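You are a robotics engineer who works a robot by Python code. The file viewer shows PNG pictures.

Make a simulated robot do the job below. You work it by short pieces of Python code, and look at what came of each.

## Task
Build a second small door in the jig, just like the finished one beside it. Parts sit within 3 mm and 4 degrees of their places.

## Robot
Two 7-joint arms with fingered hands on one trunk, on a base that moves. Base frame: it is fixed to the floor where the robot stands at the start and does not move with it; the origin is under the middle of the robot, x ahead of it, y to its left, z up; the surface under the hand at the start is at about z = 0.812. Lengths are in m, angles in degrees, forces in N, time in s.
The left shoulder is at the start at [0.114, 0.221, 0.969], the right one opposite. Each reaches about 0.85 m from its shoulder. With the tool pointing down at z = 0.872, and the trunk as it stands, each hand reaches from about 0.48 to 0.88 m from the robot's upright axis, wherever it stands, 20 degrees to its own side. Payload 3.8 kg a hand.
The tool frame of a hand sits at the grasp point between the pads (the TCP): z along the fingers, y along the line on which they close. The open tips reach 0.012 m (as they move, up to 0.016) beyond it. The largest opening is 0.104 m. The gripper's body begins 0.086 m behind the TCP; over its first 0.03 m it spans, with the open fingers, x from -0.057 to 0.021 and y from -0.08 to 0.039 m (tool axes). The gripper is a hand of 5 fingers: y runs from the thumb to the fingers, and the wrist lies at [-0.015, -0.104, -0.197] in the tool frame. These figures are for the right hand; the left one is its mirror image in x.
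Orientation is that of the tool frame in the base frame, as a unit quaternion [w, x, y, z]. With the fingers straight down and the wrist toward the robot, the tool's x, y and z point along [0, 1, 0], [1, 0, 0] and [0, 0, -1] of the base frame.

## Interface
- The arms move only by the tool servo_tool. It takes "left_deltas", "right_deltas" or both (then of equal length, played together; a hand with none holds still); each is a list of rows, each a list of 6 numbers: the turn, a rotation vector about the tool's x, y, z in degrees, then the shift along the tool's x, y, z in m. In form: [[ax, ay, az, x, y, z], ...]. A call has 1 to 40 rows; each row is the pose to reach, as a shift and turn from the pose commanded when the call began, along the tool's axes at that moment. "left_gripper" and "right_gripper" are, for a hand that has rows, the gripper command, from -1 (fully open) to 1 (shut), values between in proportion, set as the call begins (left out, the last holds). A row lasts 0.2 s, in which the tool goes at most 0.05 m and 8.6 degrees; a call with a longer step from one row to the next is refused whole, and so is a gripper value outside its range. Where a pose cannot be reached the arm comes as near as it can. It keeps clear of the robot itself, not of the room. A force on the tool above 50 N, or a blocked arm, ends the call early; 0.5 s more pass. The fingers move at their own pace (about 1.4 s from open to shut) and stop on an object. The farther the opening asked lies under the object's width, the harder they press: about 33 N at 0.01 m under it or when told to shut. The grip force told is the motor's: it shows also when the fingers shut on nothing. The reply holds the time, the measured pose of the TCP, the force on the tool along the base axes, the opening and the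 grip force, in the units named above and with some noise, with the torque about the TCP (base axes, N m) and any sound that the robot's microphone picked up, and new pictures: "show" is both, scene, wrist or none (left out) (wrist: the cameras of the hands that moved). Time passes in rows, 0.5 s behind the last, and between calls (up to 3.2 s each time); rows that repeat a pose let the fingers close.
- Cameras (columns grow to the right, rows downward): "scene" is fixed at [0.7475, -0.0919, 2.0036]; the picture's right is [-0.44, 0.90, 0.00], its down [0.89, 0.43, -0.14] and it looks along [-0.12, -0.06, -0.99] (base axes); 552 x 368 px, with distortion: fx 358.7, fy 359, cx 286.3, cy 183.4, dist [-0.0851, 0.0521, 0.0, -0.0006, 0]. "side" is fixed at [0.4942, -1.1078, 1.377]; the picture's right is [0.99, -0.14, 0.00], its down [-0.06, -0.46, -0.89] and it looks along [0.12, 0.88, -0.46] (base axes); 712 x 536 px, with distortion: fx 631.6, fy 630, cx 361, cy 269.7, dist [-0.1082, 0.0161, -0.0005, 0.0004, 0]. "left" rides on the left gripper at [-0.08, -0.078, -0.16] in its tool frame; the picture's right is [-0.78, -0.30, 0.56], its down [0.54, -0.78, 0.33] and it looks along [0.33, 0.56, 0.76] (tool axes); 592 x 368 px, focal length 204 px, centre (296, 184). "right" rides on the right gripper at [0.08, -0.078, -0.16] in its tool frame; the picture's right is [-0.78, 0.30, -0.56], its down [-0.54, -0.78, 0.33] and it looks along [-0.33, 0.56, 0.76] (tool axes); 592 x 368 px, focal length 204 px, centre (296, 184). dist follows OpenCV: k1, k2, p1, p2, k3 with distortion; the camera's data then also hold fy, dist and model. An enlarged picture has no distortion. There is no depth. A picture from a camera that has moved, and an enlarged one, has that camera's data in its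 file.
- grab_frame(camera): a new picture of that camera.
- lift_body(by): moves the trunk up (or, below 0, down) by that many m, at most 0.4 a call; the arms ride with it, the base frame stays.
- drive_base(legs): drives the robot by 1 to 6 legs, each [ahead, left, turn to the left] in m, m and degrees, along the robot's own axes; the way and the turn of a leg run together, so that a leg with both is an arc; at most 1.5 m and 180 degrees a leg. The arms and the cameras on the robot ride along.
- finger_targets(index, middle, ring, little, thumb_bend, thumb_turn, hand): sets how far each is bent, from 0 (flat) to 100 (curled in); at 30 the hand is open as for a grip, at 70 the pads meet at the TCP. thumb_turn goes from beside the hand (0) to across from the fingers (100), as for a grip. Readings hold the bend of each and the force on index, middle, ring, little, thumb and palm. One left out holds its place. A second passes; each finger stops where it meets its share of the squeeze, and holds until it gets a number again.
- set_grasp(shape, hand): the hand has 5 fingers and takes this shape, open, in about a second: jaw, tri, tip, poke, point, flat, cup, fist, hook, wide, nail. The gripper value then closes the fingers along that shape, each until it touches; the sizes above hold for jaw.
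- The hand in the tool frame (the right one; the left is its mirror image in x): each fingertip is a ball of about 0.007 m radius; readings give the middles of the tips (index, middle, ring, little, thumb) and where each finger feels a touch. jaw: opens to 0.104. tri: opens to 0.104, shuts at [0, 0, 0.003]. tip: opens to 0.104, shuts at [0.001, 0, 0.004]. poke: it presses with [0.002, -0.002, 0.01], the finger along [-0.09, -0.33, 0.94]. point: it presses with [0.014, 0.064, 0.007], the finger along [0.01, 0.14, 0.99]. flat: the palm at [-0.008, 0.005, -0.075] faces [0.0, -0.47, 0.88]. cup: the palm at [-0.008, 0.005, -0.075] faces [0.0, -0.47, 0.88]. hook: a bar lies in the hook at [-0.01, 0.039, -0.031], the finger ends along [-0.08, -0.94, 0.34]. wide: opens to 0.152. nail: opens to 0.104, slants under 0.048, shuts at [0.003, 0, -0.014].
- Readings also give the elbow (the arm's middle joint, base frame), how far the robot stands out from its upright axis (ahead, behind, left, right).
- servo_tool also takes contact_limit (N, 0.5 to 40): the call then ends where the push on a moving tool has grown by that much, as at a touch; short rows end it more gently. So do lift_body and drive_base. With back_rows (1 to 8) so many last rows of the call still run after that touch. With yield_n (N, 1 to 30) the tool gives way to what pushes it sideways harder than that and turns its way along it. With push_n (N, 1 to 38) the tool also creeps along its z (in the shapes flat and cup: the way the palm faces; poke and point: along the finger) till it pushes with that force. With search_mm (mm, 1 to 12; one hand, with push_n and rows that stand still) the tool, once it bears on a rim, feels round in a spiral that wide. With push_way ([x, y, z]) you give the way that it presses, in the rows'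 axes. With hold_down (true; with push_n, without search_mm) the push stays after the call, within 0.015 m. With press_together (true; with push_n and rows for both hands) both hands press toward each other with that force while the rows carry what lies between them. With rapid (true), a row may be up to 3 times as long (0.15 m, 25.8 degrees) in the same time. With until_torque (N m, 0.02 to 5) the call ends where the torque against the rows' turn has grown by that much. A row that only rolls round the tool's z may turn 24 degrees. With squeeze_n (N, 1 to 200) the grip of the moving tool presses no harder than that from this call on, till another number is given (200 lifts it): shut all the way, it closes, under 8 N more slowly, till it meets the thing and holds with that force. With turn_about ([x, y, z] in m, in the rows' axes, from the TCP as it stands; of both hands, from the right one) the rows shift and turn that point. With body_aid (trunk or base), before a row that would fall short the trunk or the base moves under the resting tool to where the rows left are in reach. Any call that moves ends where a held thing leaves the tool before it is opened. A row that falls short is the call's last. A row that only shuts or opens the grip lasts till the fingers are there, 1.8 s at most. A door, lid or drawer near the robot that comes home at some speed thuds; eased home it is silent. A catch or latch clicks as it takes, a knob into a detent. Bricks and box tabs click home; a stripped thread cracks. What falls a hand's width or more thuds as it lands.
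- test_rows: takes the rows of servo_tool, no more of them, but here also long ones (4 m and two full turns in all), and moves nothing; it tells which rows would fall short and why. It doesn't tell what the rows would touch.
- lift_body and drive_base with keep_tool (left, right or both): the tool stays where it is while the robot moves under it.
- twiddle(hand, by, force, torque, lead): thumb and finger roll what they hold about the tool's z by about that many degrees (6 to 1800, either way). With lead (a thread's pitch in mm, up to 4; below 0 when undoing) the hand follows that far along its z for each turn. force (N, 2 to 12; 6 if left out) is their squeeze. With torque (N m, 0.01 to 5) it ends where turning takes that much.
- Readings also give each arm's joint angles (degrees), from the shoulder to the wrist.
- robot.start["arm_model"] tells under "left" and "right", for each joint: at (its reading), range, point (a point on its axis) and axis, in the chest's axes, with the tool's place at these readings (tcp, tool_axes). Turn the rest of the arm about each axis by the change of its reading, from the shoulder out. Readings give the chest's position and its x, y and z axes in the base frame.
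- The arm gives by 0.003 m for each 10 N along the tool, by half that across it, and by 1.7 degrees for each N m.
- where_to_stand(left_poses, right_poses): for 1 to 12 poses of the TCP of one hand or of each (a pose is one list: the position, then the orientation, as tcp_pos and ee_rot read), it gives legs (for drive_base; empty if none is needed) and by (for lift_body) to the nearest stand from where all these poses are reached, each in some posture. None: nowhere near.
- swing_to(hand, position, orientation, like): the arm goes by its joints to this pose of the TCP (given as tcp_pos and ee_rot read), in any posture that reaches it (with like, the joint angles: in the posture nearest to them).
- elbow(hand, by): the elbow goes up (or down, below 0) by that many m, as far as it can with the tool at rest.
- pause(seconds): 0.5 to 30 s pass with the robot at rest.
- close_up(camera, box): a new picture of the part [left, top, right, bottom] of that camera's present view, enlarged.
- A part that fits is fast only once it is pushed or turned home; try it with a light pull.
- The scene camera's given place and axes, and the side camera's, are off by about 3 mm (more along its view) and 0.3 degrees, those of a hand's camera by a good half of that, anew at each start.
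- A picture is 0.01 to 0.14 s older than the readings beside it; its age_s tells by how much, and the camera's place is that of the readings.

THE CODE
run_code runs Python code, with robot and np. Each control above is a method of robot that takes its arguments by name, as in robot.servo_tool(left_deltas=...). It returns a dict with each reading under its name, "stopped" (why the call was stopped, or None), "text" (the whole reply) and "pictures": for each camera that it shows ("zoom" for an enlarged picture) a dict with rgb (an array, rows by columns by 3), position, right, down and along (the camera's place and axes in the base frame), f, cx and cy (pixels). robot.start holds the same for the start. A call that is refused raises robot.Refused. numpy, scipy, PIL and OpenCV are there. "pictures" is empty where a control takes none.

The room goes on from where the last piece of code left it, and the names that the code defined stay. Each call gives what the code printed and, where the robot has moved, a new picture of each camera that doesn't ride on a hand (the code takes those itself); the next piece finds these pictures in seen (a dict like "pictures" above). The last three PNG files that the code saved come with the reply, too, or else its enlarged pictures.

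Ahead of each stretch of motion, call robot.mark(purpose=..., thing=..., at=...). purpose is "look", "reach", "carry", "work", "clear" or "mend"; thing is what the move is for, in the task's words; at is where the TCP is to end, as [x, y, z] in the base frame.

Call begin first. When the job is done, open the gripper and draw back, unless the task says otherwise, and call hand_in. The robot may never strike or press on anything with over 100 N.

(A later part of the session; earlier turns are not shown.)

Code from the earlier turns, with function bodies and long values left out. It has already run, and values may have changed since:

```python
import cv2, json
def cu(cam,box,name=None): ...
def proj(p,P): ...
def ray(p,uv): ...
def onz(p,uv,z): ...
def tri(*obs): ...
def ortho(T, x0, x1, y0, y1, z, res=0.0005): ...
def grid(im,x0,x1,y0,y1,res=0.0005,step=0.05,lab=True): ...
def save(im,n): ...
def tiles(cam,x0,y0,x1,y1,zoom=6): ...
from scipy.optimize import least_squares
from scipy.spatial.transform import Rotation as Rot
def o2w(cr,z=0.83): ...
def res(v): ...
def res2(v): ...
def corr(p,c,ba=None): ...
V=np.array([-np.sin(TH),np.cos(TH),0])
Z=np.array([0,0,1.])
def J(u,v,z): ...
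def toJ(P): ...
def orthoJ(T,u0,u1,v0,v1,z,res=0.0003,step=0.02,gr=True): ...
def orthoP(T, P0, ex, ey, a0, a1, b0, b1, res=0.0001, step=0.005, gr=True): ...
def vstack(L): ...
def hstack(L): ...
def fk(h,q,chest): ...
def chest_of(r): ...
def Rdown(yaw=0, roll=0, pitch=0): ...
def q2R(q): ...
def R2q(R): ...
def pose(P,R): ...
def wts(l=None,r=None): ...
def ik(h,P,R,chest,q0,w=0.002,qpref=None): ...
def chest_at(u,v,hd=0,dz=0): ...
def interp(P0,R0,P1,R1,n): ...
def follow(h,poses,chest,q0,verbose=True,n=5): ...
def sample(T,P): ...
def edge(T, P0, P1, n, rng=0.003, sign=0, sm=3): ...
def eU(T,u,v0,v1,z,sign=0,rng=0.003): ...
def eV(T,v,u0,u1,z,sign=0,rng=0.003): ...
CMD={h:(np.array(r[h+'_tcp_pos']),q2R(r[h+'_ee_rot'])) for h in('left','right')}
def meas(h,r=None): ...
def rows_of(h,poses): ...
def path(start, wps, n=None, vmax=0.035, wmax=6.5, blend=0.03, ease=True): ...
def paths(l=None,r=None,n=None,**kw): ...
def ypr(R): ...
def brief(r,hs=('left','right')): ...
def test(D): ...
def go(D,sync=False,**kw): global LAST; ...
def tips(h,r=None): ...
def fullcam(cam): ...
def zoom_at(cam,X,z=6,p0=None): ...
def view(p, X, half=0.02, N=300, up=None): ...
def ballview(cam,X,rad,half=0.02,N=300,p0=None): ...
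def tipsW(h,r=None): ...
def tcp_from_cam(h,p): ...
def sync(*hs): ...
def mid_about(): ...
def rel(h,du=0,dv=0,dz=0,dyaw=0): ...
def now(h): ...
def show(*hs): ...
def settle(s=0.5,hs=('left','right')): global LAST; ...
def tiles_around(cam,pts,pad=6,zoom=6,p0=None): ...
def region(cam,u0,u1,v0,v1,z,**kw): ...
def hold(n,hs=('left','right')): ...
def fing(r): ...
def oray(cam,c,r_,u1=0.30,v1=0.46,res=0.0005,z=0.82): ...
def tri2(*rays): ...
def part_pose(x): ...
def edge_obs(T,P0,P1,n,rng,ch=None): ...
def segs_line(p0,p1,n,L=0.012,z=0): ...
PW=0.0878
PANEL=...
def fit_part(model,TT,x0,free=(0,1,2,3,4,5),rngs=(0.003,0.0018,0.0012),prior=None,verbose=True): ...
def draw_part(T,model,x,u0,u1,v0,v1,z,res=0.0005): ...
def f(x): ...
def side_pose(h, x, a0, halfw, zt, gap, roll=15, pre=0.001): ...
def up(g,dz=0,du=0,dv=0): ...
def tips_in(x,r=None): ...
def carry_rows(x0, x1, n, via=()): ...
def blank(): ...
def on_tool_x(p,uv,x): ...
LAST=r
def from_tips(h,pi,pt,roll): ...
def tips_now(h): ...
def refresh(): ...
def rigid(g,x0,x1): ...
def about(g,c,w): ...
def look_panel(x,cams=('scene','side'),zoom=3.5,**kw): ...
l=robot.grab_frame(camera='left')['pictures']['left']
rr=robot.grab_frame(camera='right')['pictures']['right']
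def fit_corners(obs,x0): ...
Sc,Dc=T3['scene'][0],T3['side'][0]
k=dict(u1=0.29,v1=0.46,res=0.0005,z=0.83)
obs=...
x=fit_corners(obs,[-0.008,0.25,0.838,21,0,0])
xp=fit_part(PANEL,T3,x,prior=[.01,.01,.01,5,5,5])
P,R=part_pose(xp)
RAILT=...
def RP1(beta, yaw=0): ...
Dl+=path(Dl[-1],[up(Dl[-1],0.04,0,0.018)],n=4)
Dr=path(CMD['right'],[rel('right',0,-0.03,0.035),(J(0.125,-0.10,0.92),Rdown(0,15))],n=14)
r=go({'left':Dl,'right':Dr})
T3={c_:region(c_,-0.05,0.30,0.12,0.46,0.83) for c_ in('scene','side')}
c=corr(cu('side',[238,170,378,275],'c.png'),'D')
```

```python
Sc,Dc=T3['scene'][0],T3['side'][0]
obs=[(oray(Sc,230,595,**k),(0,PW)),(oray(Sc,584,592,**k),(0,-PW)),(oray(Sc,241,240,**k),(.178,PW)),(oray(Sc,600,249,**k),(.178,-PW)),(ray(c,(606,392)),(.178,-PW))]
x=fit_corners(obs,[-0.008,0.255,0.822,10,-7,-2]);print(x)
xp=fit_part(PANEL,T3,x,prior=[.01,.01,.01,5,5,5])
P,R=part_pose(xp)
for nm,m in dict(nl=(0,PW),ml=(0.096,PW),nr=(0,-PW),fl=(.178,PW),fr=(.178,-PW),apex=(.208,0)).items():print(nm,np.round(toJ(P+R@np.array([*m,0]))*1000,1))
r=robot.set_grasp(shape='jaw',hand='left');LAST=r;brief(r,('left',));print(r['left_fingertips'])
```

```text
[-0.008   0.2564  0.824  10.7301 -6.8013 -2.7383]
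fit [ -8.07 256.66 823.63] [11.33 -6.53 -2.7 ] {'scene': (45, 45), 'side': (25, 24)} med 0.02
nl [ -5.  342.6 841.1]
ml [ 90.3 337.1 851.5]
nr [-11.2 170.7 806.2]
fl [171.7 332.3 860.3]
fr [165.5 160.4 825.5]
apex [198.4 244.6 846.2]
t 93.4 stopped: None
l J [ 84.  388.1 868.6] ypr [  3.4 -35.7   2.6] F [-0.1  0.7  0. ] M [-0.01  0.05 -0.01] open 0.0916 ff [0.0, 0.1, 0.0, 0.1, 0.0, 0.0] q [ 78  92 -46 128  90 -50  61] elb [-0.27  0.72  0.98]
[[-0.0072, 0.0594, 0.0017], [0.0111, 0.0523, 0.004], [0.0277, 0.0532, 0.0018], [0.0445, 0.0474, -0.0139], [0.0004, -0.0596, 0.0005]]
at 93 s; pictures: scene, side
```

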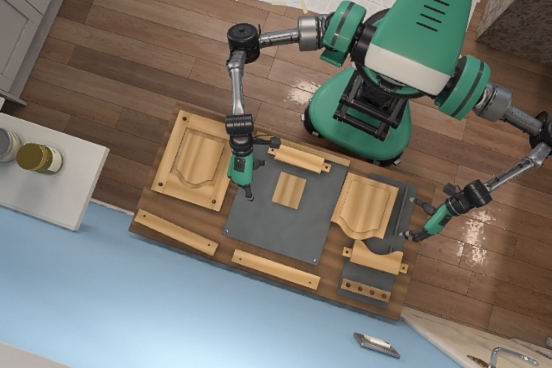

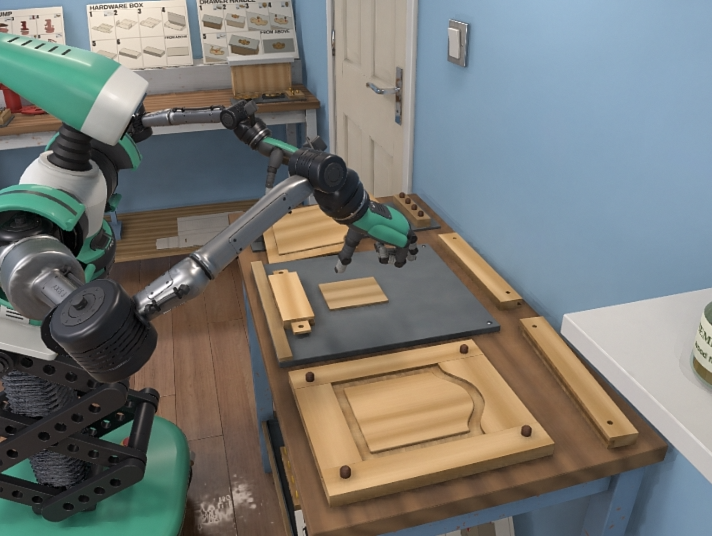

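```python
refresh()
def gval(w): return float(np.clip(1-2*w/0.104,-1,1))
def pinch_pose(x,mis,a=0.091,b=0.055,zt=-0.001):
    # left hand at the panel's left edge; tool z dips 'mis' degrees under the panel's plane
    P,R=part_pose(x);m=np.radians(mis);z=R@np.array([0,-np.cos(m),-np.sin(m)]);y=R@np.array([0,np.sin(m),-np.cos(m)])
    return P+R@np.array([a,b,zt])-0.005*z,np.column_stack([np.cross(y,z),y,z])
G=pinch_pose(xp,22,a=0.101)
P,R=part_pose(xp);eb=R[:,1]
pre=(G[0]+eb*0.055+Z*0.006,G[1])
D=paths(l=[(J(0.09,0.40,0.905),Rot.from_matrix(CMD['left'][1]).as_matrix()@Rot.from_rotvec(0.45*Rot.from_matrix(CMD['left'][1].T@G[1]).as_rotvec()).as_matrix()),(pre[0]+Z*0.02+V*0.005,G[1]),pre],blend=0.02)
KP=np.array([[-.006,.059,.003],[.028,.06,0],[.043,.057,-.019],[0,-.06,.002],[.028,.061,-.042],[.043,.055,-.05],[.05,.03,-.08]])
KH=np.array([[-.006,.022,.007],[.028,.022,.004],[.043,.022,-.012],[0,-.022,.007],[.028,.042,-.038],[.043,.036,-.047],[.05,.03,-.08]])
for i,(p,Rr) in enumerate(D['left']):
    K=KP+(KH-KP)*min(1,i/5);W=np.array([toJ(p+Rr@k_) for k_ in K])*1000;print(i,np.round(toJ(p)*1000),'lowest',np.round(W[np.argmin(W[:,2])]),'thumb',np.round(W[3]))
print('at grasp',np.round(np.array([toJ(G[0]+G[1]@k_) for k_ in KH])*1000).tolist())
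x_c=np.array([0.031,0.0,0.87,15,0,0]);x_l=np.array([0.031,0.0,0.831,8.3,0,0])
test({'left':D['left']+[G,up(G,0.04),pinch_pose(x_c,5,a=0.101),pinch_pose(x_l,25,a=0.101)]})
```

```text
0 [ 84. 388. 870.] lowest [142. 414. 850.] thumb [ 24. 385. 871.]
1 [ 85. 389. 872.] lowest [134. 415. 851.] thumb [ 33. 384. 874.]
2 [ 85. 391. 877.] lowest [124. 418. 853.] thumb [ 41. 383. 880.]
3 [ 86. 393. 883.] lowest [114. 420. 856.] thumb [ 51. 382. 887.]
4 [ 87. 395. 889.] lowest [103. 420. 862.] thumb [ 60. 383. 893.]
5 [ 88. 397. 895.] lowest [ 94. 420. 868.] thumb [ 69. 385. 898.]
6 [ 89. 399. 902.] lowest [ 91. 421. 874.] thumb [ 71. 386. 906.]
7 [ 90. 398. 904.] lowest [ 88. 420. 875.] thumb [ 74. 384. 910.]
8 [ 91. 393. 901.] lowest [ 85. 414. 872.] thumb [ 76. 378. 909.]
9 [ 92. 389. 898.] lowest [ 82. 409. 870.] thumb [ 79. 373. 907.]
10 [ 93. 384. 895.] lowest [ 79. 402. 867.] thumb [ 82. 367. 906.]
11 [ 94. 380. 892.] lowest [ 77. 396. 865.] thumb [ 85. 362. 904.]
12 [ 95. 375. 889.] lowest [ 74. 390. 863.] thumb [ 88. 358. 902.]
13 [ 96. 371. 886.] lowest [ 72. 383. 862.] thumb [ 91. 353. 900.]
14 [ 96. 367. 881.] lowest [ 71. 378. 858.] thumb [ 93. 350. 895.]
15 [ 96. 364. 869.] lowest [ 71. 374. 846.] thumb [ 94. 346. 883.]
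16 [ 96. 363. 864.] lowest [ 71. 373. 841.] thumb [ 94. 345. 879.]
at grasp [[103.0, 315.0, 826.0], [69.0, 319.0, 824.0], [54.0, 334.0, 831.0], [92.0, 291.0, 862.0], [71.0, 365.0, 830.0], [55.0, 370.0, 839.0], [47.0, 395.0, 861.0]]
every row is in reach
left fingertips at the last pose, as now bent (base frame): [[0.626, -0.054, 0.791], [0.609, -0.057, 0.79], [0.592, -0.056, 0.791], [0.575, -0.045, 0.805], [0.629, -0.119, 0.891]]
at 96 s; pictures: scene, side
```

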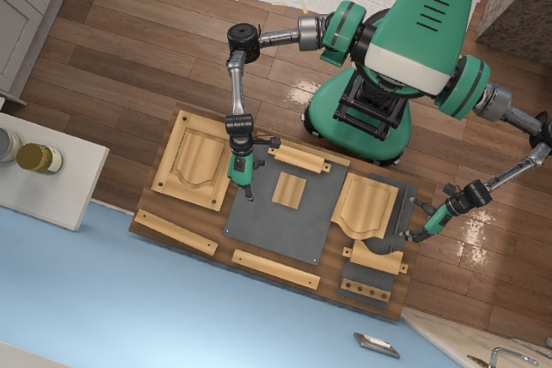

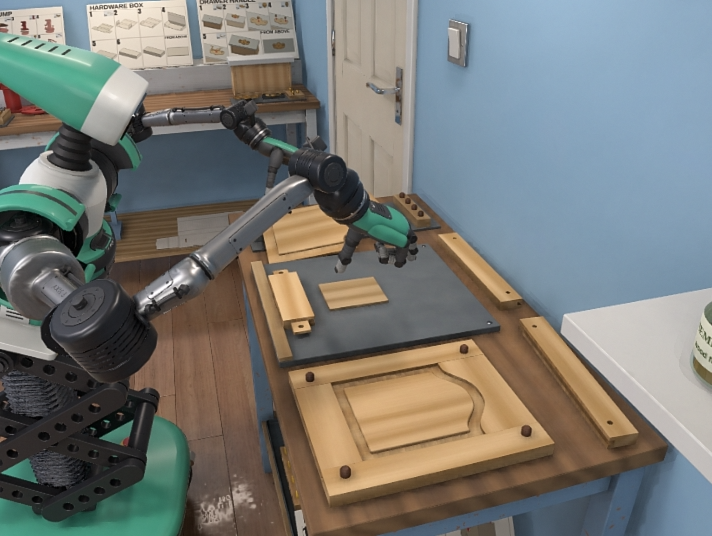

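```python
robot.mark(purpose='mend',thing='panel',at=[float(x) for x in G[0]])
D['left']+=[D['left'][-1]]
r=go(D,left_gripper=gval(0.030));print(r['left_fingertips'],np.round(tips('left')))
l=robot.grab_frame(camera='left')['pictures']['left'];save(cv2.resize(l['rgb'],None,fx=2,fy=2,interpolation=cv2.INTER_CUBIC),'a.png')
lz=zoom_at('left',meas('left')[0]+meas('left')[1]@np.array([0,0.02,-0.02]),3,l);save(lz['rgb'],'b.png')
sz=zoom_at('scene',meas('left')[0]+V*0.02,5);save(sz['rgb'],'c.png')
```

```text
t 99.6 stopped: None
l J [ 94.2 362.  864. ] ypr [86.3 -6.2 56.6] F [-0.4 -0.  -0.3] M [0.   0.01 0.01] open 0.0286 ff [0.0, 0.0, 0.1, 0.0, 0.1, 0.1] q [ 89  67 -48 109  98 -95 134] elb [-0.16  0.67  0.93]
{"left joints allow a turn about the tool's z of": [80.0, -60.0]}
[[-0.0059, 0.0223, 0.0041], [0.0105, 0.0215, 0.0031], [0.0279, 0.0236, -0.0004], [0.043, 0.0256, -0.0126], [0.0004, -0.0233, 0.0023]] [[103. 370. 844.]
 [ 87. 372. 843.]
 [ 70. 377. 842.]
 [ 55. 389. 845.]
 [ 91. 347. 882.]]
at 100 s; pictures: scene, side, a.png, b.png, c.png
```

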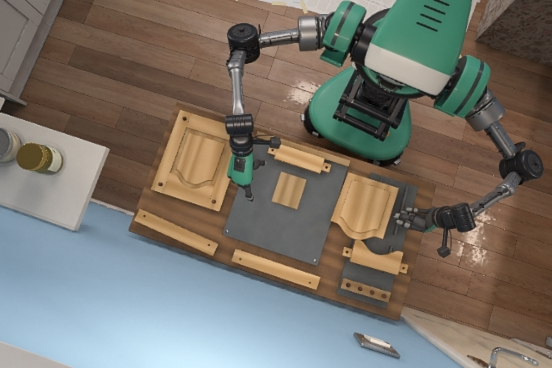

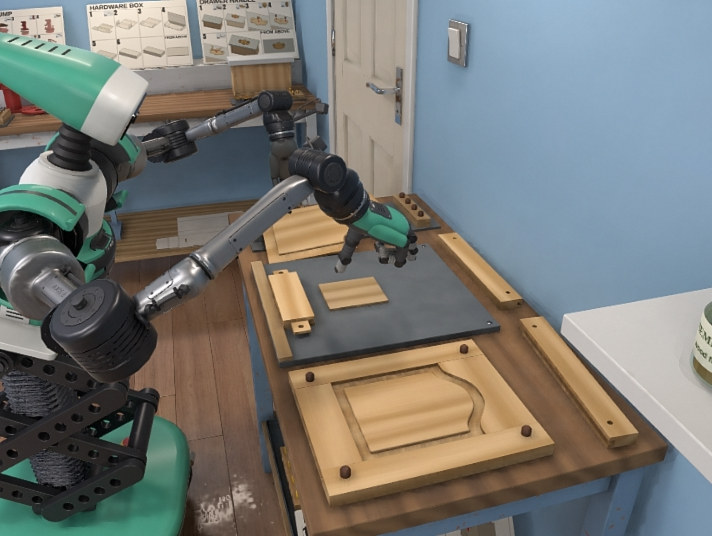

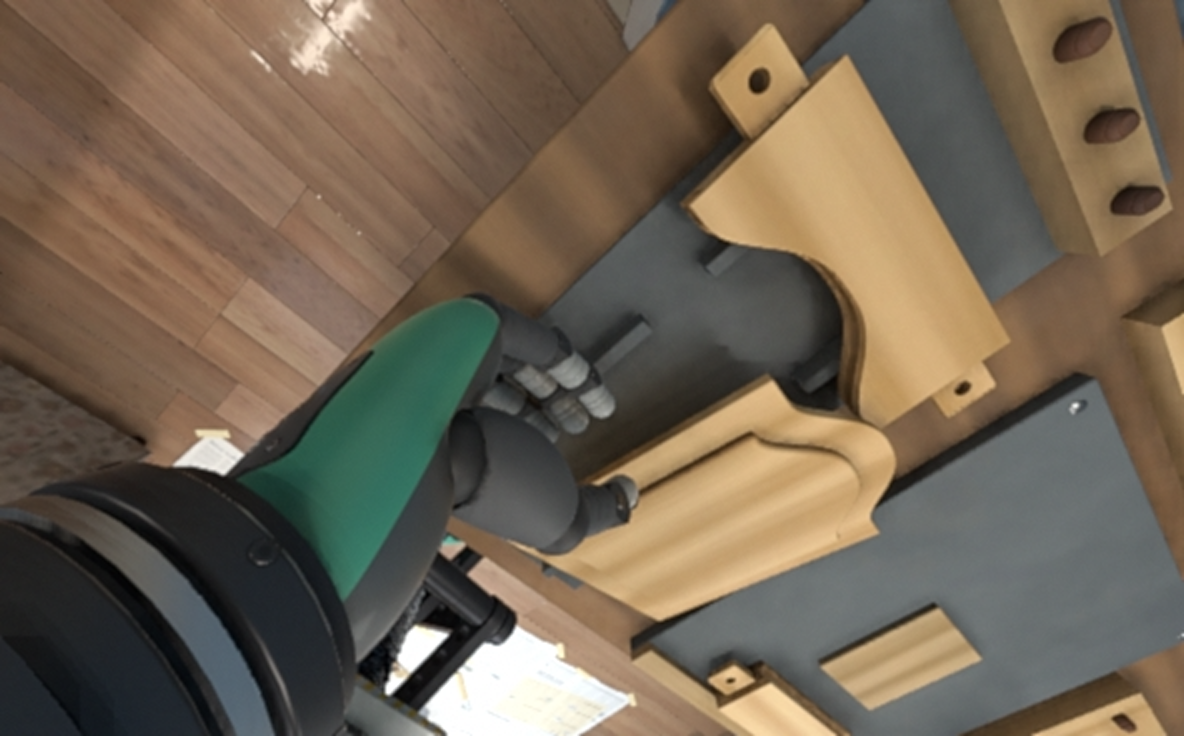

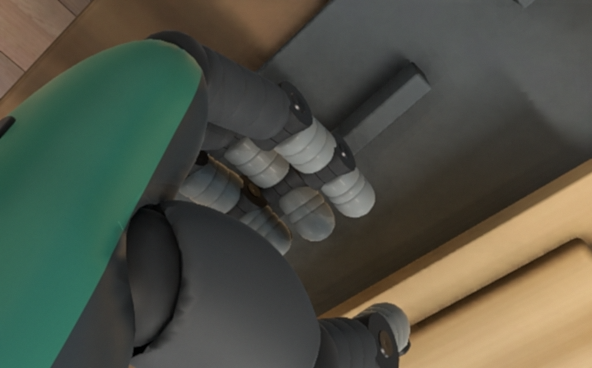

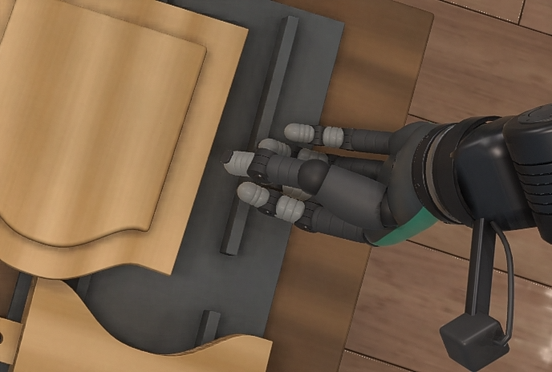

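```python
Ph,Rh=now('left')
print('index PIP',on_tool_x(lz,(297,106),-0.0145),'DIP',on_tool_x(lz,(344,153),-0.013),'tip',on_tool_x(lz,(355,198),-0.006),'middle tip',on_tool_x(lz,(315,220),0.0105),'thumb IP',on_tool_x(lz,(386,343),-0.008))
for nm,a_,b_ in[('iPIP',(297,106),(305,218)),('iDIP',(344,153),(271,208)),('itip',(355,198),(246,192))]:
    X,e=tri((lz,a_),(sz,b_));print(nm,np.round(Rh.T@(X-Ph)*1000,1),np.round(toJ(X)*1000,1),np.round(e,4))
print('little PIP',on_tool_x(sz,(347,139),0.043),'DIP',on_tool_x(sz,(318,135),0.043),'tip',on_tool_x(sz,(293,131),0.043))
X,e=tri((lz,(414,62)),(sz,(238,253)));print('riser end',toJ(X),e)
print(toJ(onz(sz,(224,250),0.8235)),toJ(onz(sz,(235,253),0.8235)))
```

```text
index PIP [-14.5  39.3 -28.4] DIP [-13.   31.9  -4. ] tip [-6.  21.5  7.1] middle tip [10.5 21.8  5.3] thumb IP [ -8.  -32.7 -11.4]
iPIP [-14.1  35.2 -33.6] [110.5 407.8 853.7] [0.0028 0.0028]
iDIP [-15.   25.1 -13.8] [110.3 385.7 851.3] [0.0021 0.0021]
itip [-7.9 18.9  2.6] [102.6 369.1 846.7] [0.0001 0.0001]
little PIP [ 43.   18.5 -49.9] DIP [ 43.   23.5 -30. ] tip [ 43.   26.7 -12.6]
riser end [0.1425 0.3829 0.8194] [0.0020564681181678, 0.002056468118167835]
[0.1419 0.3721 0.8235] [0.1415 0.3797 0.8235]
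at 100 s; pictures: none, as the robot has not moved
```

```python
G2=(G[0]+Z*0.0045,G[1])
D=paths(l=[(G2[0]+eb*0.03+Z*0.002,G2[1]),G2],n=9,blend=0.01)
r=go(D,contact_limit=4);print(np.round(tips('left')))
P,R=part_pose(xp);print([np.round(R.T@(t-P)*1000,1).tolist() for t in tipsW('left')])
if r['stopped'] is None:
    r=go(hold(3,('left',)),left_gripper=1.0);print(r['left_fingertips'],r['left_finger_force'])
l=robot.grab_frame(camera='left')['pictures']['left'];save(cv2.resize(l['rgb'],None,fx=2,fy=2,interpolation=cv2.INTER_CUBIC),'a.png')
sz=zoom_at('scene',meas('left')[0]-V*0.02,3.5);save(sz['rgb'],'c.png')
```

```text
t 102.6 stopped: None
l J [ 94.  307.5 851.9] ypr [86.4 -6.3 56.6] F [ 0.  -1.1 -0.3] M [-0.02 -0.03  0.01] open 0.0285 ff [0.0, 0.0, 0.0, 0.1, 0.0, 0.1] q [ 89  59 -50 110  94 -94 141] elb [-0.14  0.64  0.92]
{"left joints allow a turn about the tool's z of": [90.0, -50.0]}
[[103. 316. 832.]
 [ 86. 317. 831.]
 [ 69. 322. 829.]
 [ 55. 335. 833.]
 [ 91. 293. 870.]]
[[107.4, 63.5, -16.5], [91.0, 64.2, -15.4], [73.7, 68.3, -16.1], [58.6, 80.4, -13.5], [101.0, 48.2, 26.5]]
t 104.3 stopped: None
l J [ 93.8 307.1 852.3] ypr [86.3 -6.6 56.8] F [-0.3 -0.9  0.6] M [-0.14 -0.1  -0.05] open 0.0075 ff [16.4, 8.8, 5.2, 0.1, 31.2, 0.1] q [ 89  59 -50 110  94 -94 141] elb [-0.14  0.65  0.92]
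{'left_mean force': [-0.09, -0.05, 0.05], 'left_touch': [[-0.0061, 0.0081, 0.0014], [0.0091, 0.0064, 0.003], [0.0263, 0.0082, -0.0012], None, [-0.001, -0.0049, 0.0032]], 'right_mean force': [-0.15, -0.03, -0.09], "left joints allow a turn about the tool's z of": [90.0, -50.0]}
[[-0.0063, 0.0124, 0.0041], [0.01, 0.012, 0.0045], [0.0273, 0.0122, 0.0002], [0.0426, 0.0195, -0.0126], [-0.001, -0.0088, 0.0017]] 32.5
at 104 s; pictures: scene, side, a.png, c.png
```

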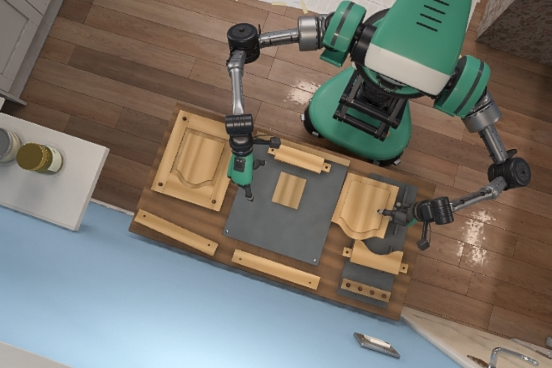

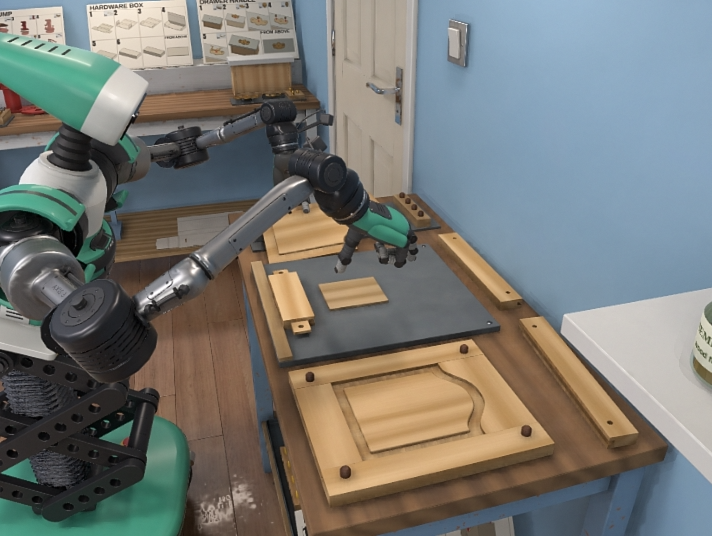

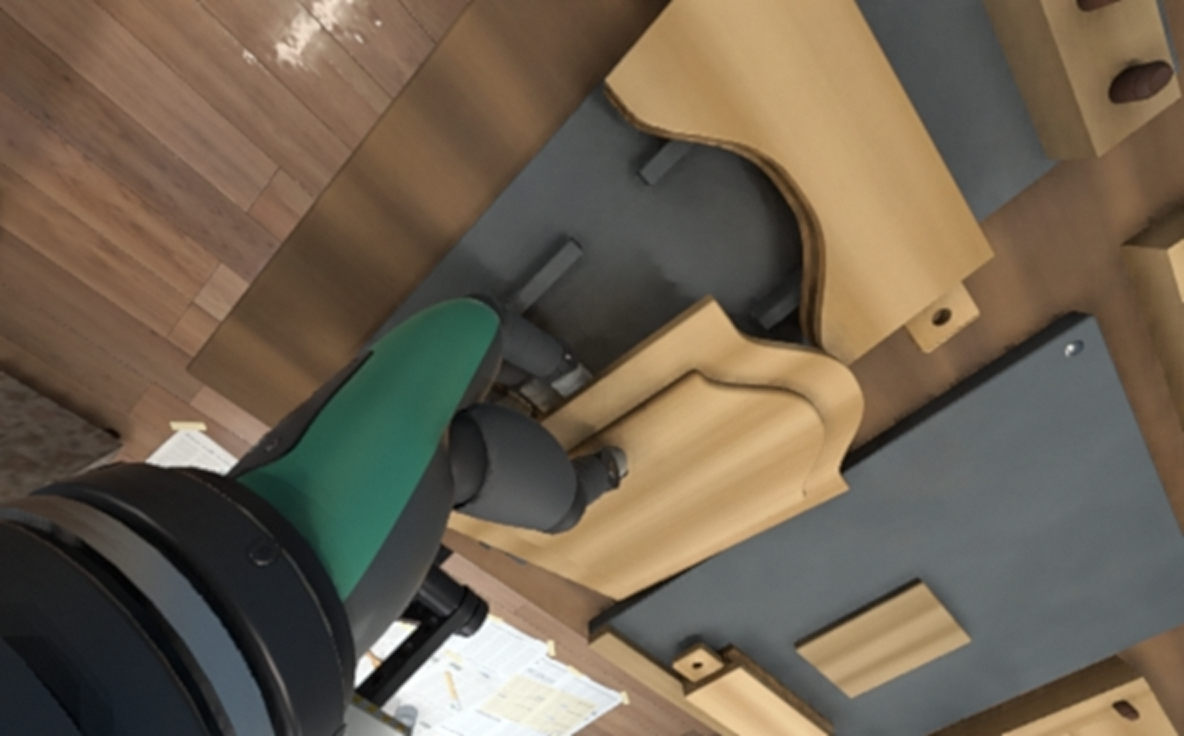

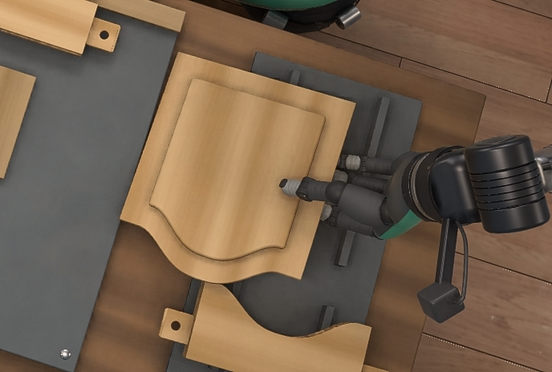

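```python
r=robot.set_grasp(shape='poke',hand='right');LAST=r
CMD['right']=meas('right')
robot.mark(purpose='carry',thing='panel',at=[float(x) for x in J(0.132,0.058,0.85)])
Hl=(J(0.094,0.300,0.925),RP1(20))
D=paths(l=[up(CMD['left'],0.025,-0.003),Hl],r=[(J(0.10,-0.19,0.90),Rdown(0,10))],n=10,blend=0.015)
r=go(D);print(r['left_fingertips'],r['right_fingertips'])
l=robot.grab_frame(camera='left')['pictures']['left'];save(cv2.resize(l['rgb'],None,fx=2,fy=2,interpolation=cv2.INTER_CUBIC),'a.png')
sz=zoom_at('scene',meas('left')[0]-V*0.04,3.5);save(sz['rgb'],'c.png')
dz=zoom_at('side',meas('left')[0]-V*0.04,3.5);save(dz['rgb'],'b.png')
```

```text
t 108.5 stopped: None
l J [ 93.  298.  926.5] ypr [89.6 -0.2 69.9] F [-0.1  0.1 -2.4] M [0.12 0.01 0.  ] open 0.0063 ff [19.5, 7.6, 1.4, 0.1, 26.3, 0.1] q [ 92  58 -44 104 107 -94 144] elb [-0.13  0.64  0.93]
r J [ 100.6 -188.4  899.2] ypr [-0.1 10.1  0.1] F [0.1 0.3 0.8] M [0.03 0.01 0.01] open 0.0 ff [0.0, 0.1, 0.0, 0.1, 0.0, 0.0] q [ 106   70  -62   94  -92   74 -162] elb [-0.31 -0.29  0.97]
{'left_touch': [[-0.0038, 0.0071, 0.0032], [0.0108, 0.004, 0.003], [0.0264, 0.0018, -0.001], None, [-0.0004, -0.0044, 0.0024]], "left joints allow a turn about the tool's z of": [90.0, -60.0], "right joints allow a turn about the tool's z of": [140.0, 0.0]}
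[[-0.0041, 0.0105, 0.0031], [0.0118, 0.0094, 0.0034], [0.0261, 0.0074, -0.0009], [0.0424, 0.0123, -0.0132], [-0.0009, -0.0105, 0.0028]] [[0.0017, 0.0012, 0.0025], [-0.0093, -0.0023, -0.0473], [-0.0254, -0.0066, -0.0547], [-0.0378, -0.0083, -0.0618], [0.0065, -0.0026, -0.0403]]
at 108 s; pictures: scene, side, a.png, c.png, b.png
```

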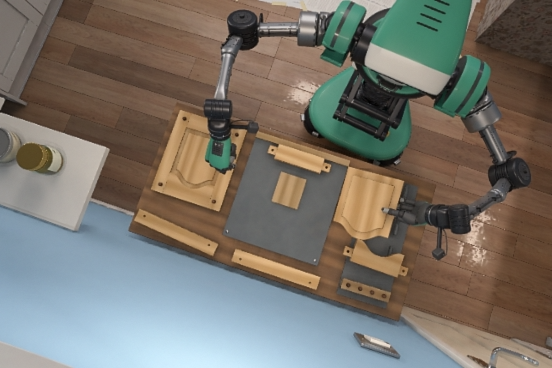

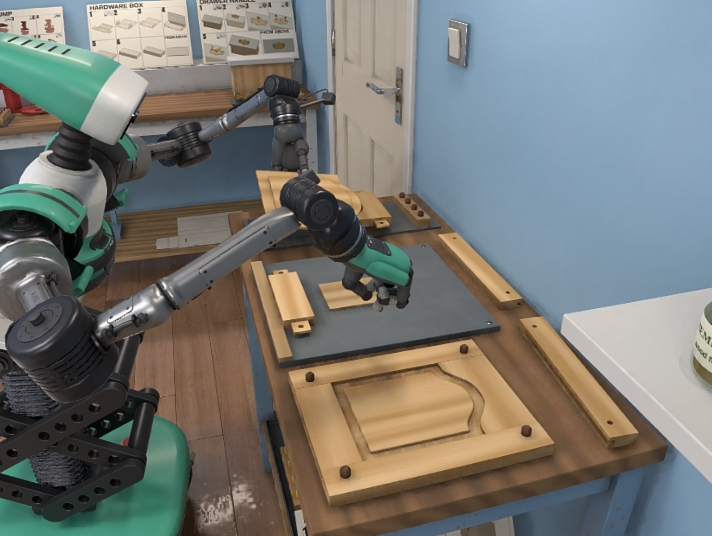

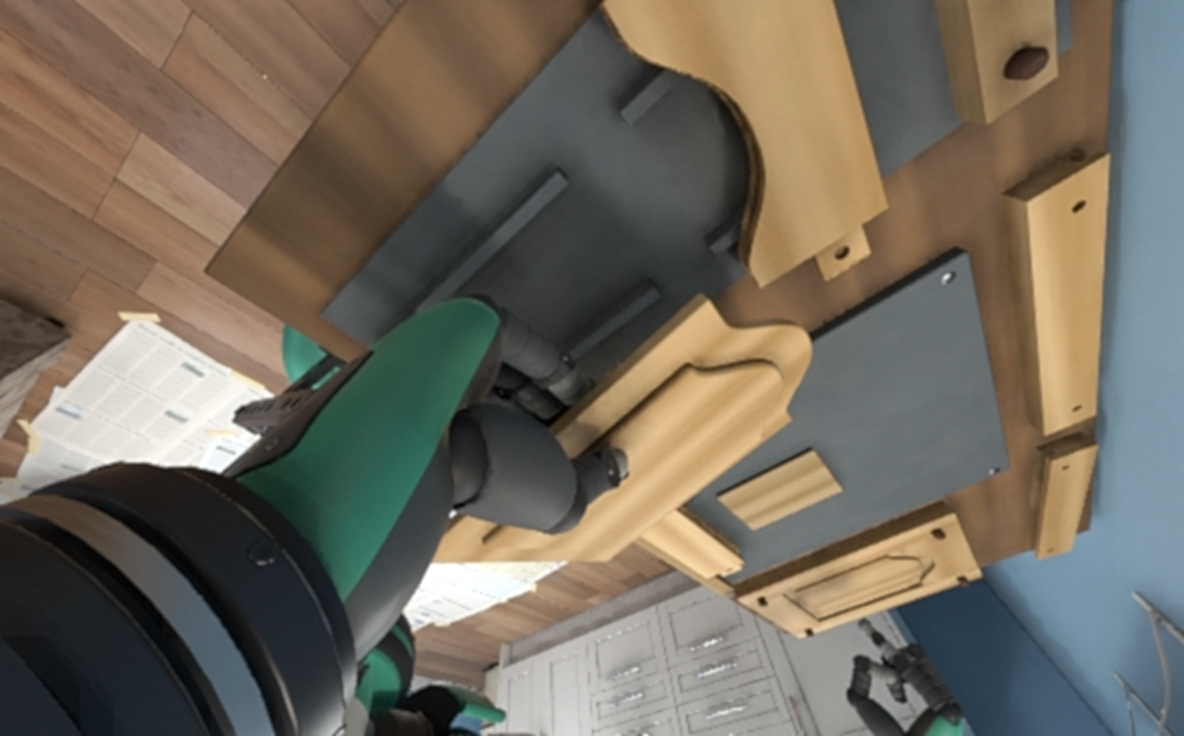

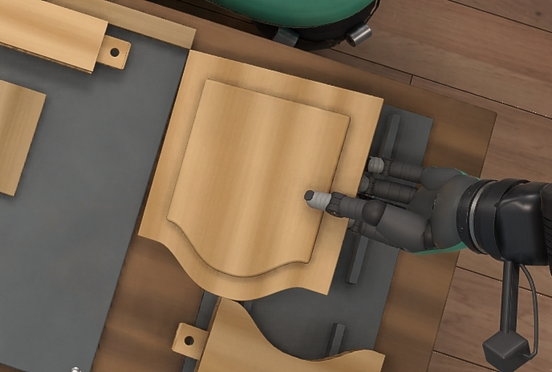

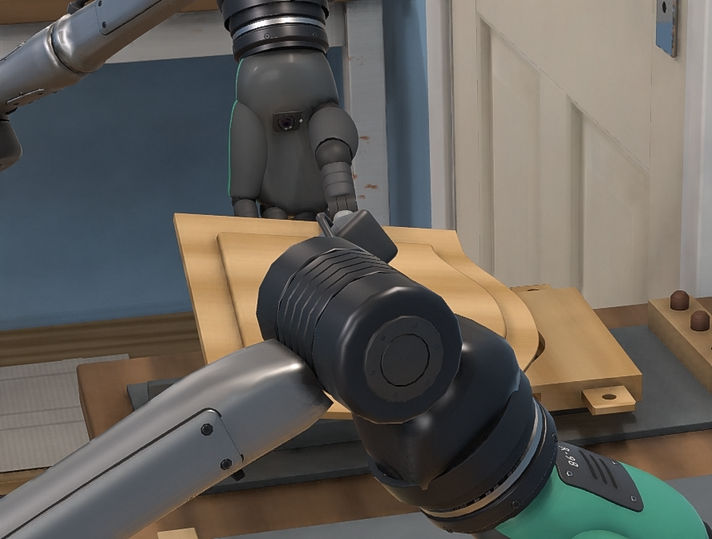

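```python
obs=[(ray(sz,(384,99)),(0,PW)),(ray(sz,(189,50)),(0,-PW)),(ray(sz,(328,294)),(.178,PW)),(ray(sz,(139,236)),(.178,-PW)),(ray(dz,(174,213)),(0,PW)),(ray(dz,(455,230)),(.178,PW))]
x=fit_corners(obs,[-0.008,0.25,0.92,15,7,0]);print(x)
xp=fit_part(PANEL,{'scene':[sz],'side':[dz]},x,prior=[.01,.01,.01,5,5,5])
def corners(x):
    P,R=part_pose(x);print({nm:np.round(toJ(P+R@np.array([*m,0]))*1000,1).tolist() for nm,m in dict(nl=(0,PW),nr=(0,-PW),fl=(.178,PW),fr=(.178,-PW),apex=(.208,0)).items()})
corners(xp);P,R=part_pose(xp);print([np.round(R.T@(t-P)*1000,1).tolist() for t in tipsW('left')])
```

```text
[-0.0075  0.2398  0.9234 19.264  10.4976  1.124 ]
fit [ -7.93 239.49 924.05] [19.01 10.29  0.76] {'scene': (43, 43), 'side': (26, 25)} med 0.08
{'nl': [-6.5, 322.5, 952.6], 'nr': [-9.4, 156.5, 895.5], 'fl': [168.7, 330.0, 921.8], 'fr': [165.8, 164.0, 864.7], 'apex': [196.7, 248.3, 888.0]}
[[107.4, 55.0, -8.3], [91.6, 54.5, -10.2], [77.1, 58.6, -10.7], [61.8, 70.8, -18.3], [100.4, 54.8, 11.7]]
at 108 s; pictures: none, as the robot has not moved
```

```python
CMD['left']=meas('left')
S1=np.array([0.034,-0.005,0.8488,17,0,0]);Sv=S1+np.array([-0.002,0.02,0.028,0,0,0])
g1=rigid(CMD['left'],xp,S1);gv=rigid(CMD['left'],xp,Sv)
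D=paths(l=[gv,g1],n=16,blend=0.015);D['left']+=[g1]
print(toJ(g1[0]),ypr(g1[1]),np.round(np.array([toJ(g1[0]+g1[1]@k_) for k_ in np.array([[.011,.037,-.035],[.028,.036,-.038],[.043,.03,-.047],[.05,.03,-.08]])])*1000).tolist())
t=robot.test_rows(left_deltas=rows_of('left',D['left']))['text'];print(t)
if t.startswith('every row'):
    r=go(D)
    xp,TT=look_panel(S1,rngs=(0.006,0.003,0.0018,0.0012));corners(xp)
    save(TT['scene'][0]['rgb'],'a.png');save(TT['side'][0]['rgb'],'b.png')
    rr=robot.grab_frame(camera='right')['pictures']['right'];save(cv2.resize(rr['rgb'],None,fx=2,fy=2,interpolation=cv2.INTER_CUBIC),'c.png')
```

```text
[0.1354 0.0499 0.8669] [ 87.5405 -10.244   71.7533] [[131.0, 95.0, 841.0], [114.0, 98.0, 840.0], [98.0, 106.0, 846.0], [91.0, 137.0, 855.0]]
every row is in reach
left fingertips at the last pose, as now bent (base frame): [[0.636, -0.089, 0.856], [0.62, -0.091, 0.855], [0.605, -0.09, 0.856], [0.589, -0.078, 0.851], [0.63, -0.095, 0.875]]
t 112.1 stopped: None
l J [134.8  51.1 864.8] ypr [87.4 -9.9 72.1] F [-0.1 -0.9 -1.6] M [-0.03  0.06  0.03] open 0.0064 ff [20.3, 6.6, 3.7, 0.4, 29.6, 0.0] q [ 96  22 -60  88  80 -77 151] elb [-0.05  0.48  0.9 ]
{'left_touch': [[-0.0081, 0.0065, 0.0027], [0.0101, 0.006, 0.0028], [0.0284, 0.0047, 0.0004], [0.0424, 0.0041, -0.0125], [0.0002, -0.0046, 0.0035]], "left joints allow a turn about the tool's z of": [360.0, -50.0]}
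fit [ 32.06   0.27 840.93] [14.71 -5.84 -3.29] {'scene': (44, 44), 'side': (35, 35)} med 0.06
{'nl': [35.9, 85.0, 863.4], 'nr': [28.2, -84.5, 818.4], 'fl': [212.7, 72.6, 880.0], 'fr': [205.0, -96.9, 835.0], 'apex': [238.6, -14.2, 860.3]}
at 112 s; pictures: scene, side, a.png, b.png, c.png
```

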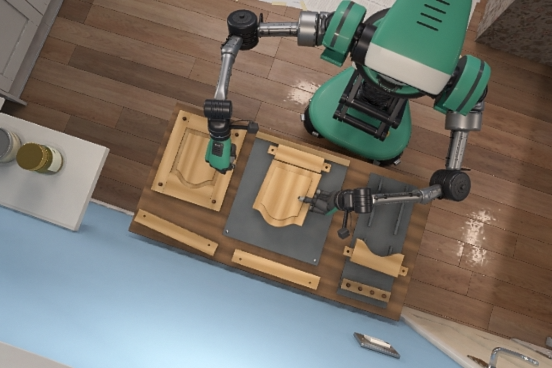

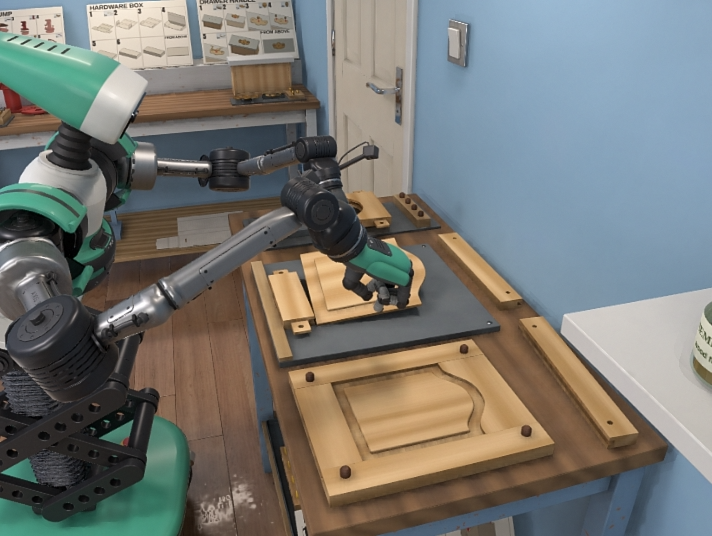

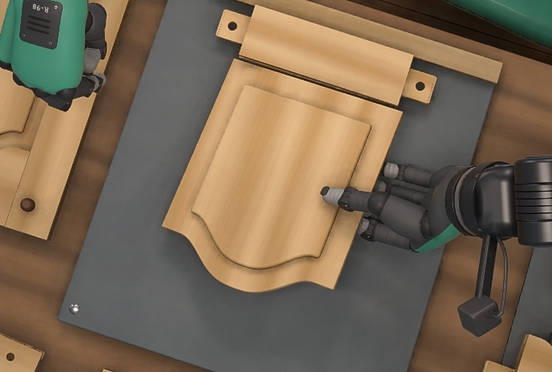

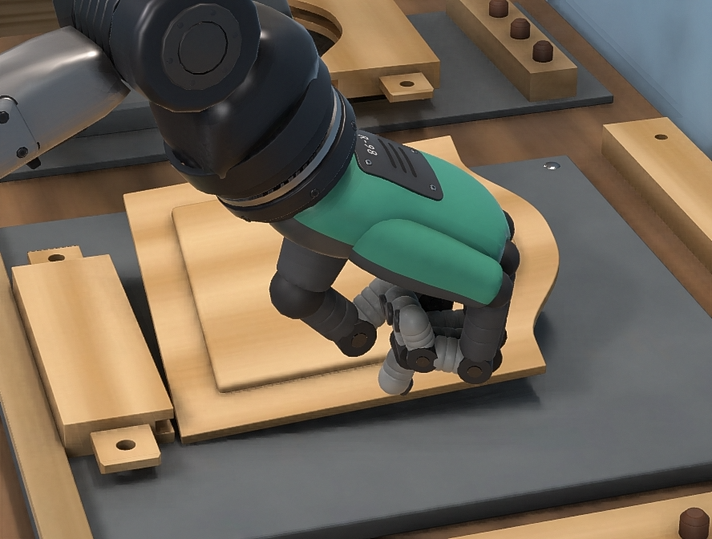

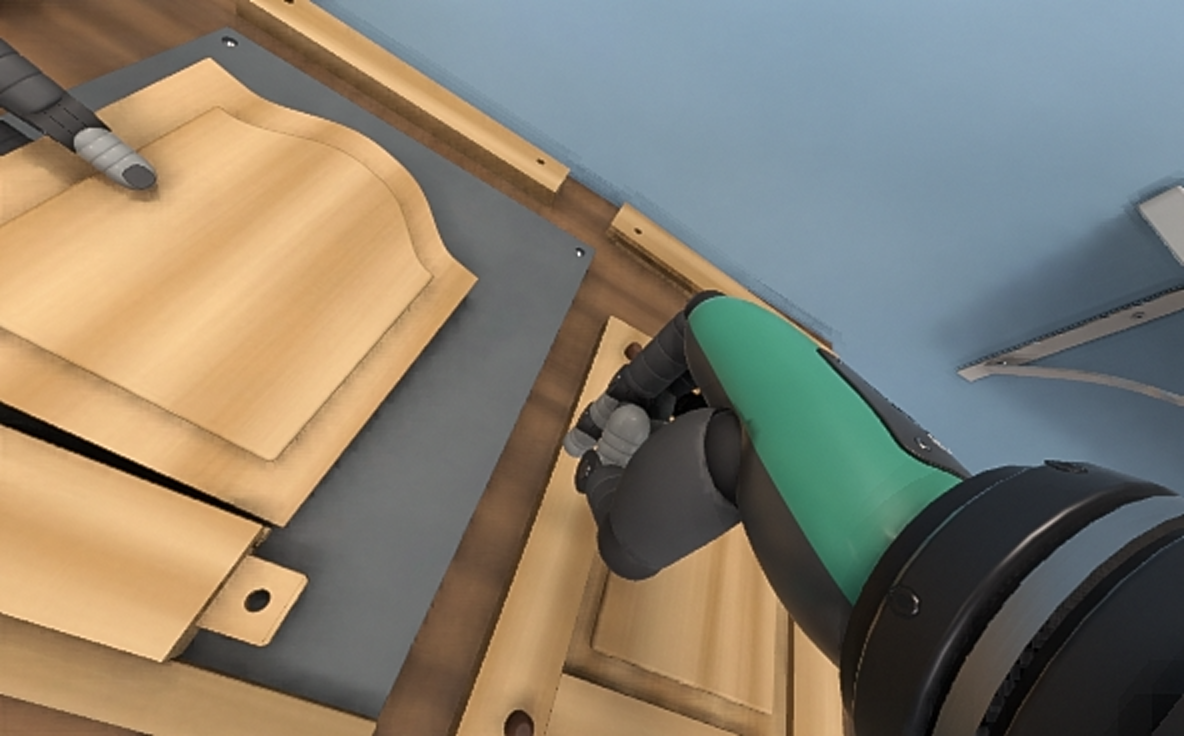

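```python
CMD['left']=meas('left')
S2=np.array([0.035,-0.004,0.8423,15,0,0])
g2=rigid(CMD['left'],xp,S2);print(toJ(g2[0]),ypr(g2[1]))
D=paths(l=[g2],n=5);D['left']+=[g2]
r=go(D);print(r['left_fingertips'],np.round(tips('left')))
xp,TT=look_panel(S2,rngs=(0.006,0.003,0.0018,0.0012));corners(xp)
P,R=part_pose(xp);print([np.round(R.T@(t-P)*1000,1).tolist() for t in tipsW('left')])
save(TT['scene'][0]['rgb'],'a.png');save(TT['side'][0]['rgb'],'b.png')
```

```text
[0.1357 0.0538 0.8569] [91.3597 -4.6041 71.9374]
t 113.5 stopped: None
l J [137.6  53.1 856.8] ypr [91.7 -5.  71.7] F [-0.4 -0.5 -1.2] M [-0.02 -0.11 -0.07] open 0.0064 ff [17.4, 6.3, 4.1, 2.2, 28.7, 0.0] q [ 96  22 -61  87  82 -78 157] elb [-0.05  0.47  0.91]
{'left_touch': [[-0.0057, 0.0079, 0.0031], [0.0108, 0.0052, 0.0035], [0.0278, 0.0048, -0.0008], [0.0429, 0.0039, -0.0134], [0.0011, -0.0049, 0.0016]], "left joints allow a turn about the tool's z of": [360.0, -40.0]}
[[-0.006, 0.0105, 0.003], [0.0096, 0.0111, 0.0042], [0.0278, 0.0087, 0.0004], [0.0425, 0.0087, -0.0127], [0.0015, -0.0103, 0.0024]] [[145.  54. 846.]
 [129.  52. 844.]
 [111.  55. 846.]
 [ 95.  67. 849.]
 [135.  48. 866.]]
fit [ 33.33  -2.67 843.85] [15.47  0.63 -0.55] {'scene': (44, 44), 'side': (33, 33)} med 0.06
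{'nl': [34.3, 81.9, 867.3], 'nr': [32.4, -87.3, 820.4], 'fl': [212.3, 80.5, 865.1], 'fr': [210.4, -88.7, 818.3], 'apex': [241.3, -4.3, 841.3]}
[[110.7, 56.3, -11.5], [95.3, 54.1, -13.5], [76.8, 56.7, -12.5], [61.3, 68.8, -13.1], [101.5, 55.3, 8.6]]
at 114 s; pictures: scene, side, a.png, b.png
```

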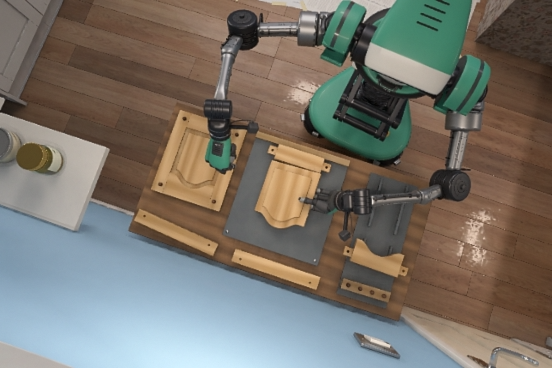

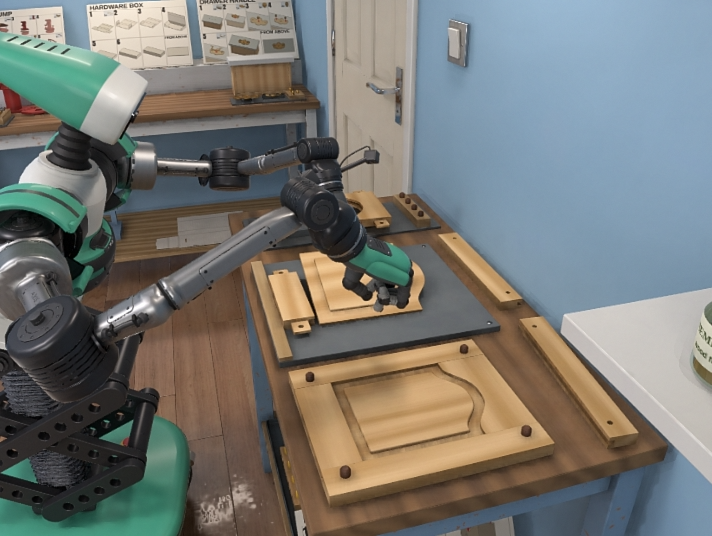

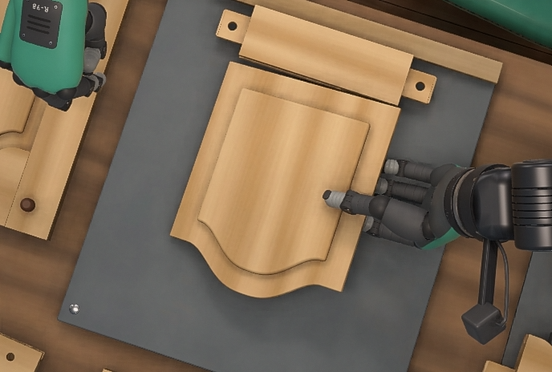

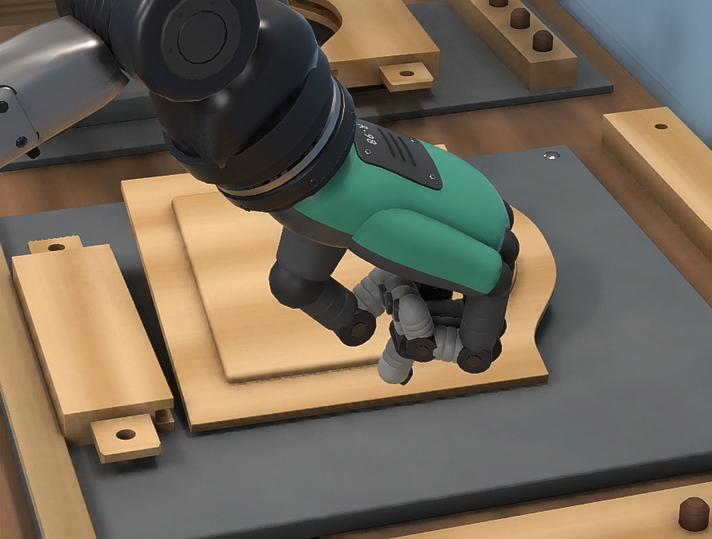

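```python
CMD['right']=meas('right')
RPk=Rdown(-10,8)
def tip_pose(h,Pc,R,i=0): return Pc-R@np.array(LAST[h+'_fingertips'][i]),R
PK=np.array([0.0017,0.0012,0.0025])
def poke_pose(u,v,z,R): return J(u,v,z)-R@PK,R
robot.mark(purpose='work',thing='panel',at=[float(x) for x in poke_pose(0.131,-0.0785,0.829,RPk)[0]])
D=paths(r=[poke_pose(0.129,-0.085,0.865,RPk),poke_pose(0.131,-0.0785,0.834,RPk)],n=9,blend=0.015)
r=go(D);print(np.round(tips('right')[0],1))
def way(h,w): return [float(x) for x in CMD[h][1].T@w]
r=go(hold(6,('right',)),push_n=5,push_way=way('right',-Z),hold_down=True);print(np.round(tips('right')[0],1),r['text'][-300:])
xp,TT=look_panel(xp,rngs=(0.003,0.0018,0.0012));corners(xp)
P,R=part_pose(xp);print(np.round(R.T@(tipsW('right')[0]-P)*1000,1))
save(TT['scene'][0]['rgb'],'a.png');save(TT['side'][0]['rgb'],'b.png')
```

```text
t 116.4 stopped: None
r J [126.6 -81.5 835.5] ypr [-10.    8.   -0.2] F [ 0.5  0.  -0.1] M [0.   0.02 0.03] open 0.0 ff [0.0, 0.1, 0.0, 0.0, 0.0, 0.0] q [ 104   60  -70  105 -113   72 -130] elb [-0.26 -0.27  0.95]
{'left_touch': [[-0.0069, 0.0062, 0.0031], [0.0103, 0.0062, 0.0036], [0.0278, 0.0038, -0.0001], [0.0416, 0.0038, -0.0128], [0.0005, -0.005, 0.0016]], "right joints allow a turn about the tool's z of": [140.0, -30.0]}
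[128.1 -79.7 833.3]
t 118.1 stopped: None
r J [128.2 -81.5 831.6] ypr [-10.    8.   -0.4] F [-0.1 -0.9  6.6] M [ 0.04 -0.05 -0.01] open 0.0 ff [5.7, 0.0, 0.0, 0.0, 0.0, 0.1] q [ 103   60  -70  105 -114   71 -130] elb [-0.26 -0.27  0.95]
{'left_mean force': [-0.41, 0.27, -1.47], 'left_touch': [[-0.0065, 0.0069, 0.0033], [0.0109, 0.0068, 0.004], [0.0265, 0.0049, -0.0001], [0.0427, 0.004, -0.0131], [0.0, -0.0057, 0.0021]], 'right_mean force': [0.56, -0.3, 2.48], 'right_still pressing with': 5, 'right_touch': [[0.0053, 0.003, 0.0115], None, None, None, None], "right joints allow a turn about the tool's z of": [140.0, -30.0]}
[129.1 -79.5 829.3] w a turn about the tool's z of: [140.0, -30.0]
trunk travel left (down, up): [-0.074, 0.382]
robot x, y, heading: [-0.002, 0.0009, 0.1]
stands out: [0.683, 0.317, 0.383, 0.535]
chest position: [0.077, -0.0007, 0.983]
chest axes: [[0.9291, -0.0001, -0.3698], [0.0001, 1.0, 0.0], [0.3698, 0.0, 0.9291]]
fit [ 34.03  -2.88 842.82] [16.07  0.06 -0.15] {'scene': (37, 37), 'side': (36, 36)} med 0.05
{'nl': [34.3, 81.5, 867.1], 'nr': [33.8, -87.2, 818.5], 'fl': [212.3, 81.0, 866.9], 'fr': [211.8, -87.7, 818.3], 'apex': [242.0, -3.4, 842.5]}
[ 95.3 -77.1   8.3]
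at 118 s; pictures: scene, side, a.png, b.png
```

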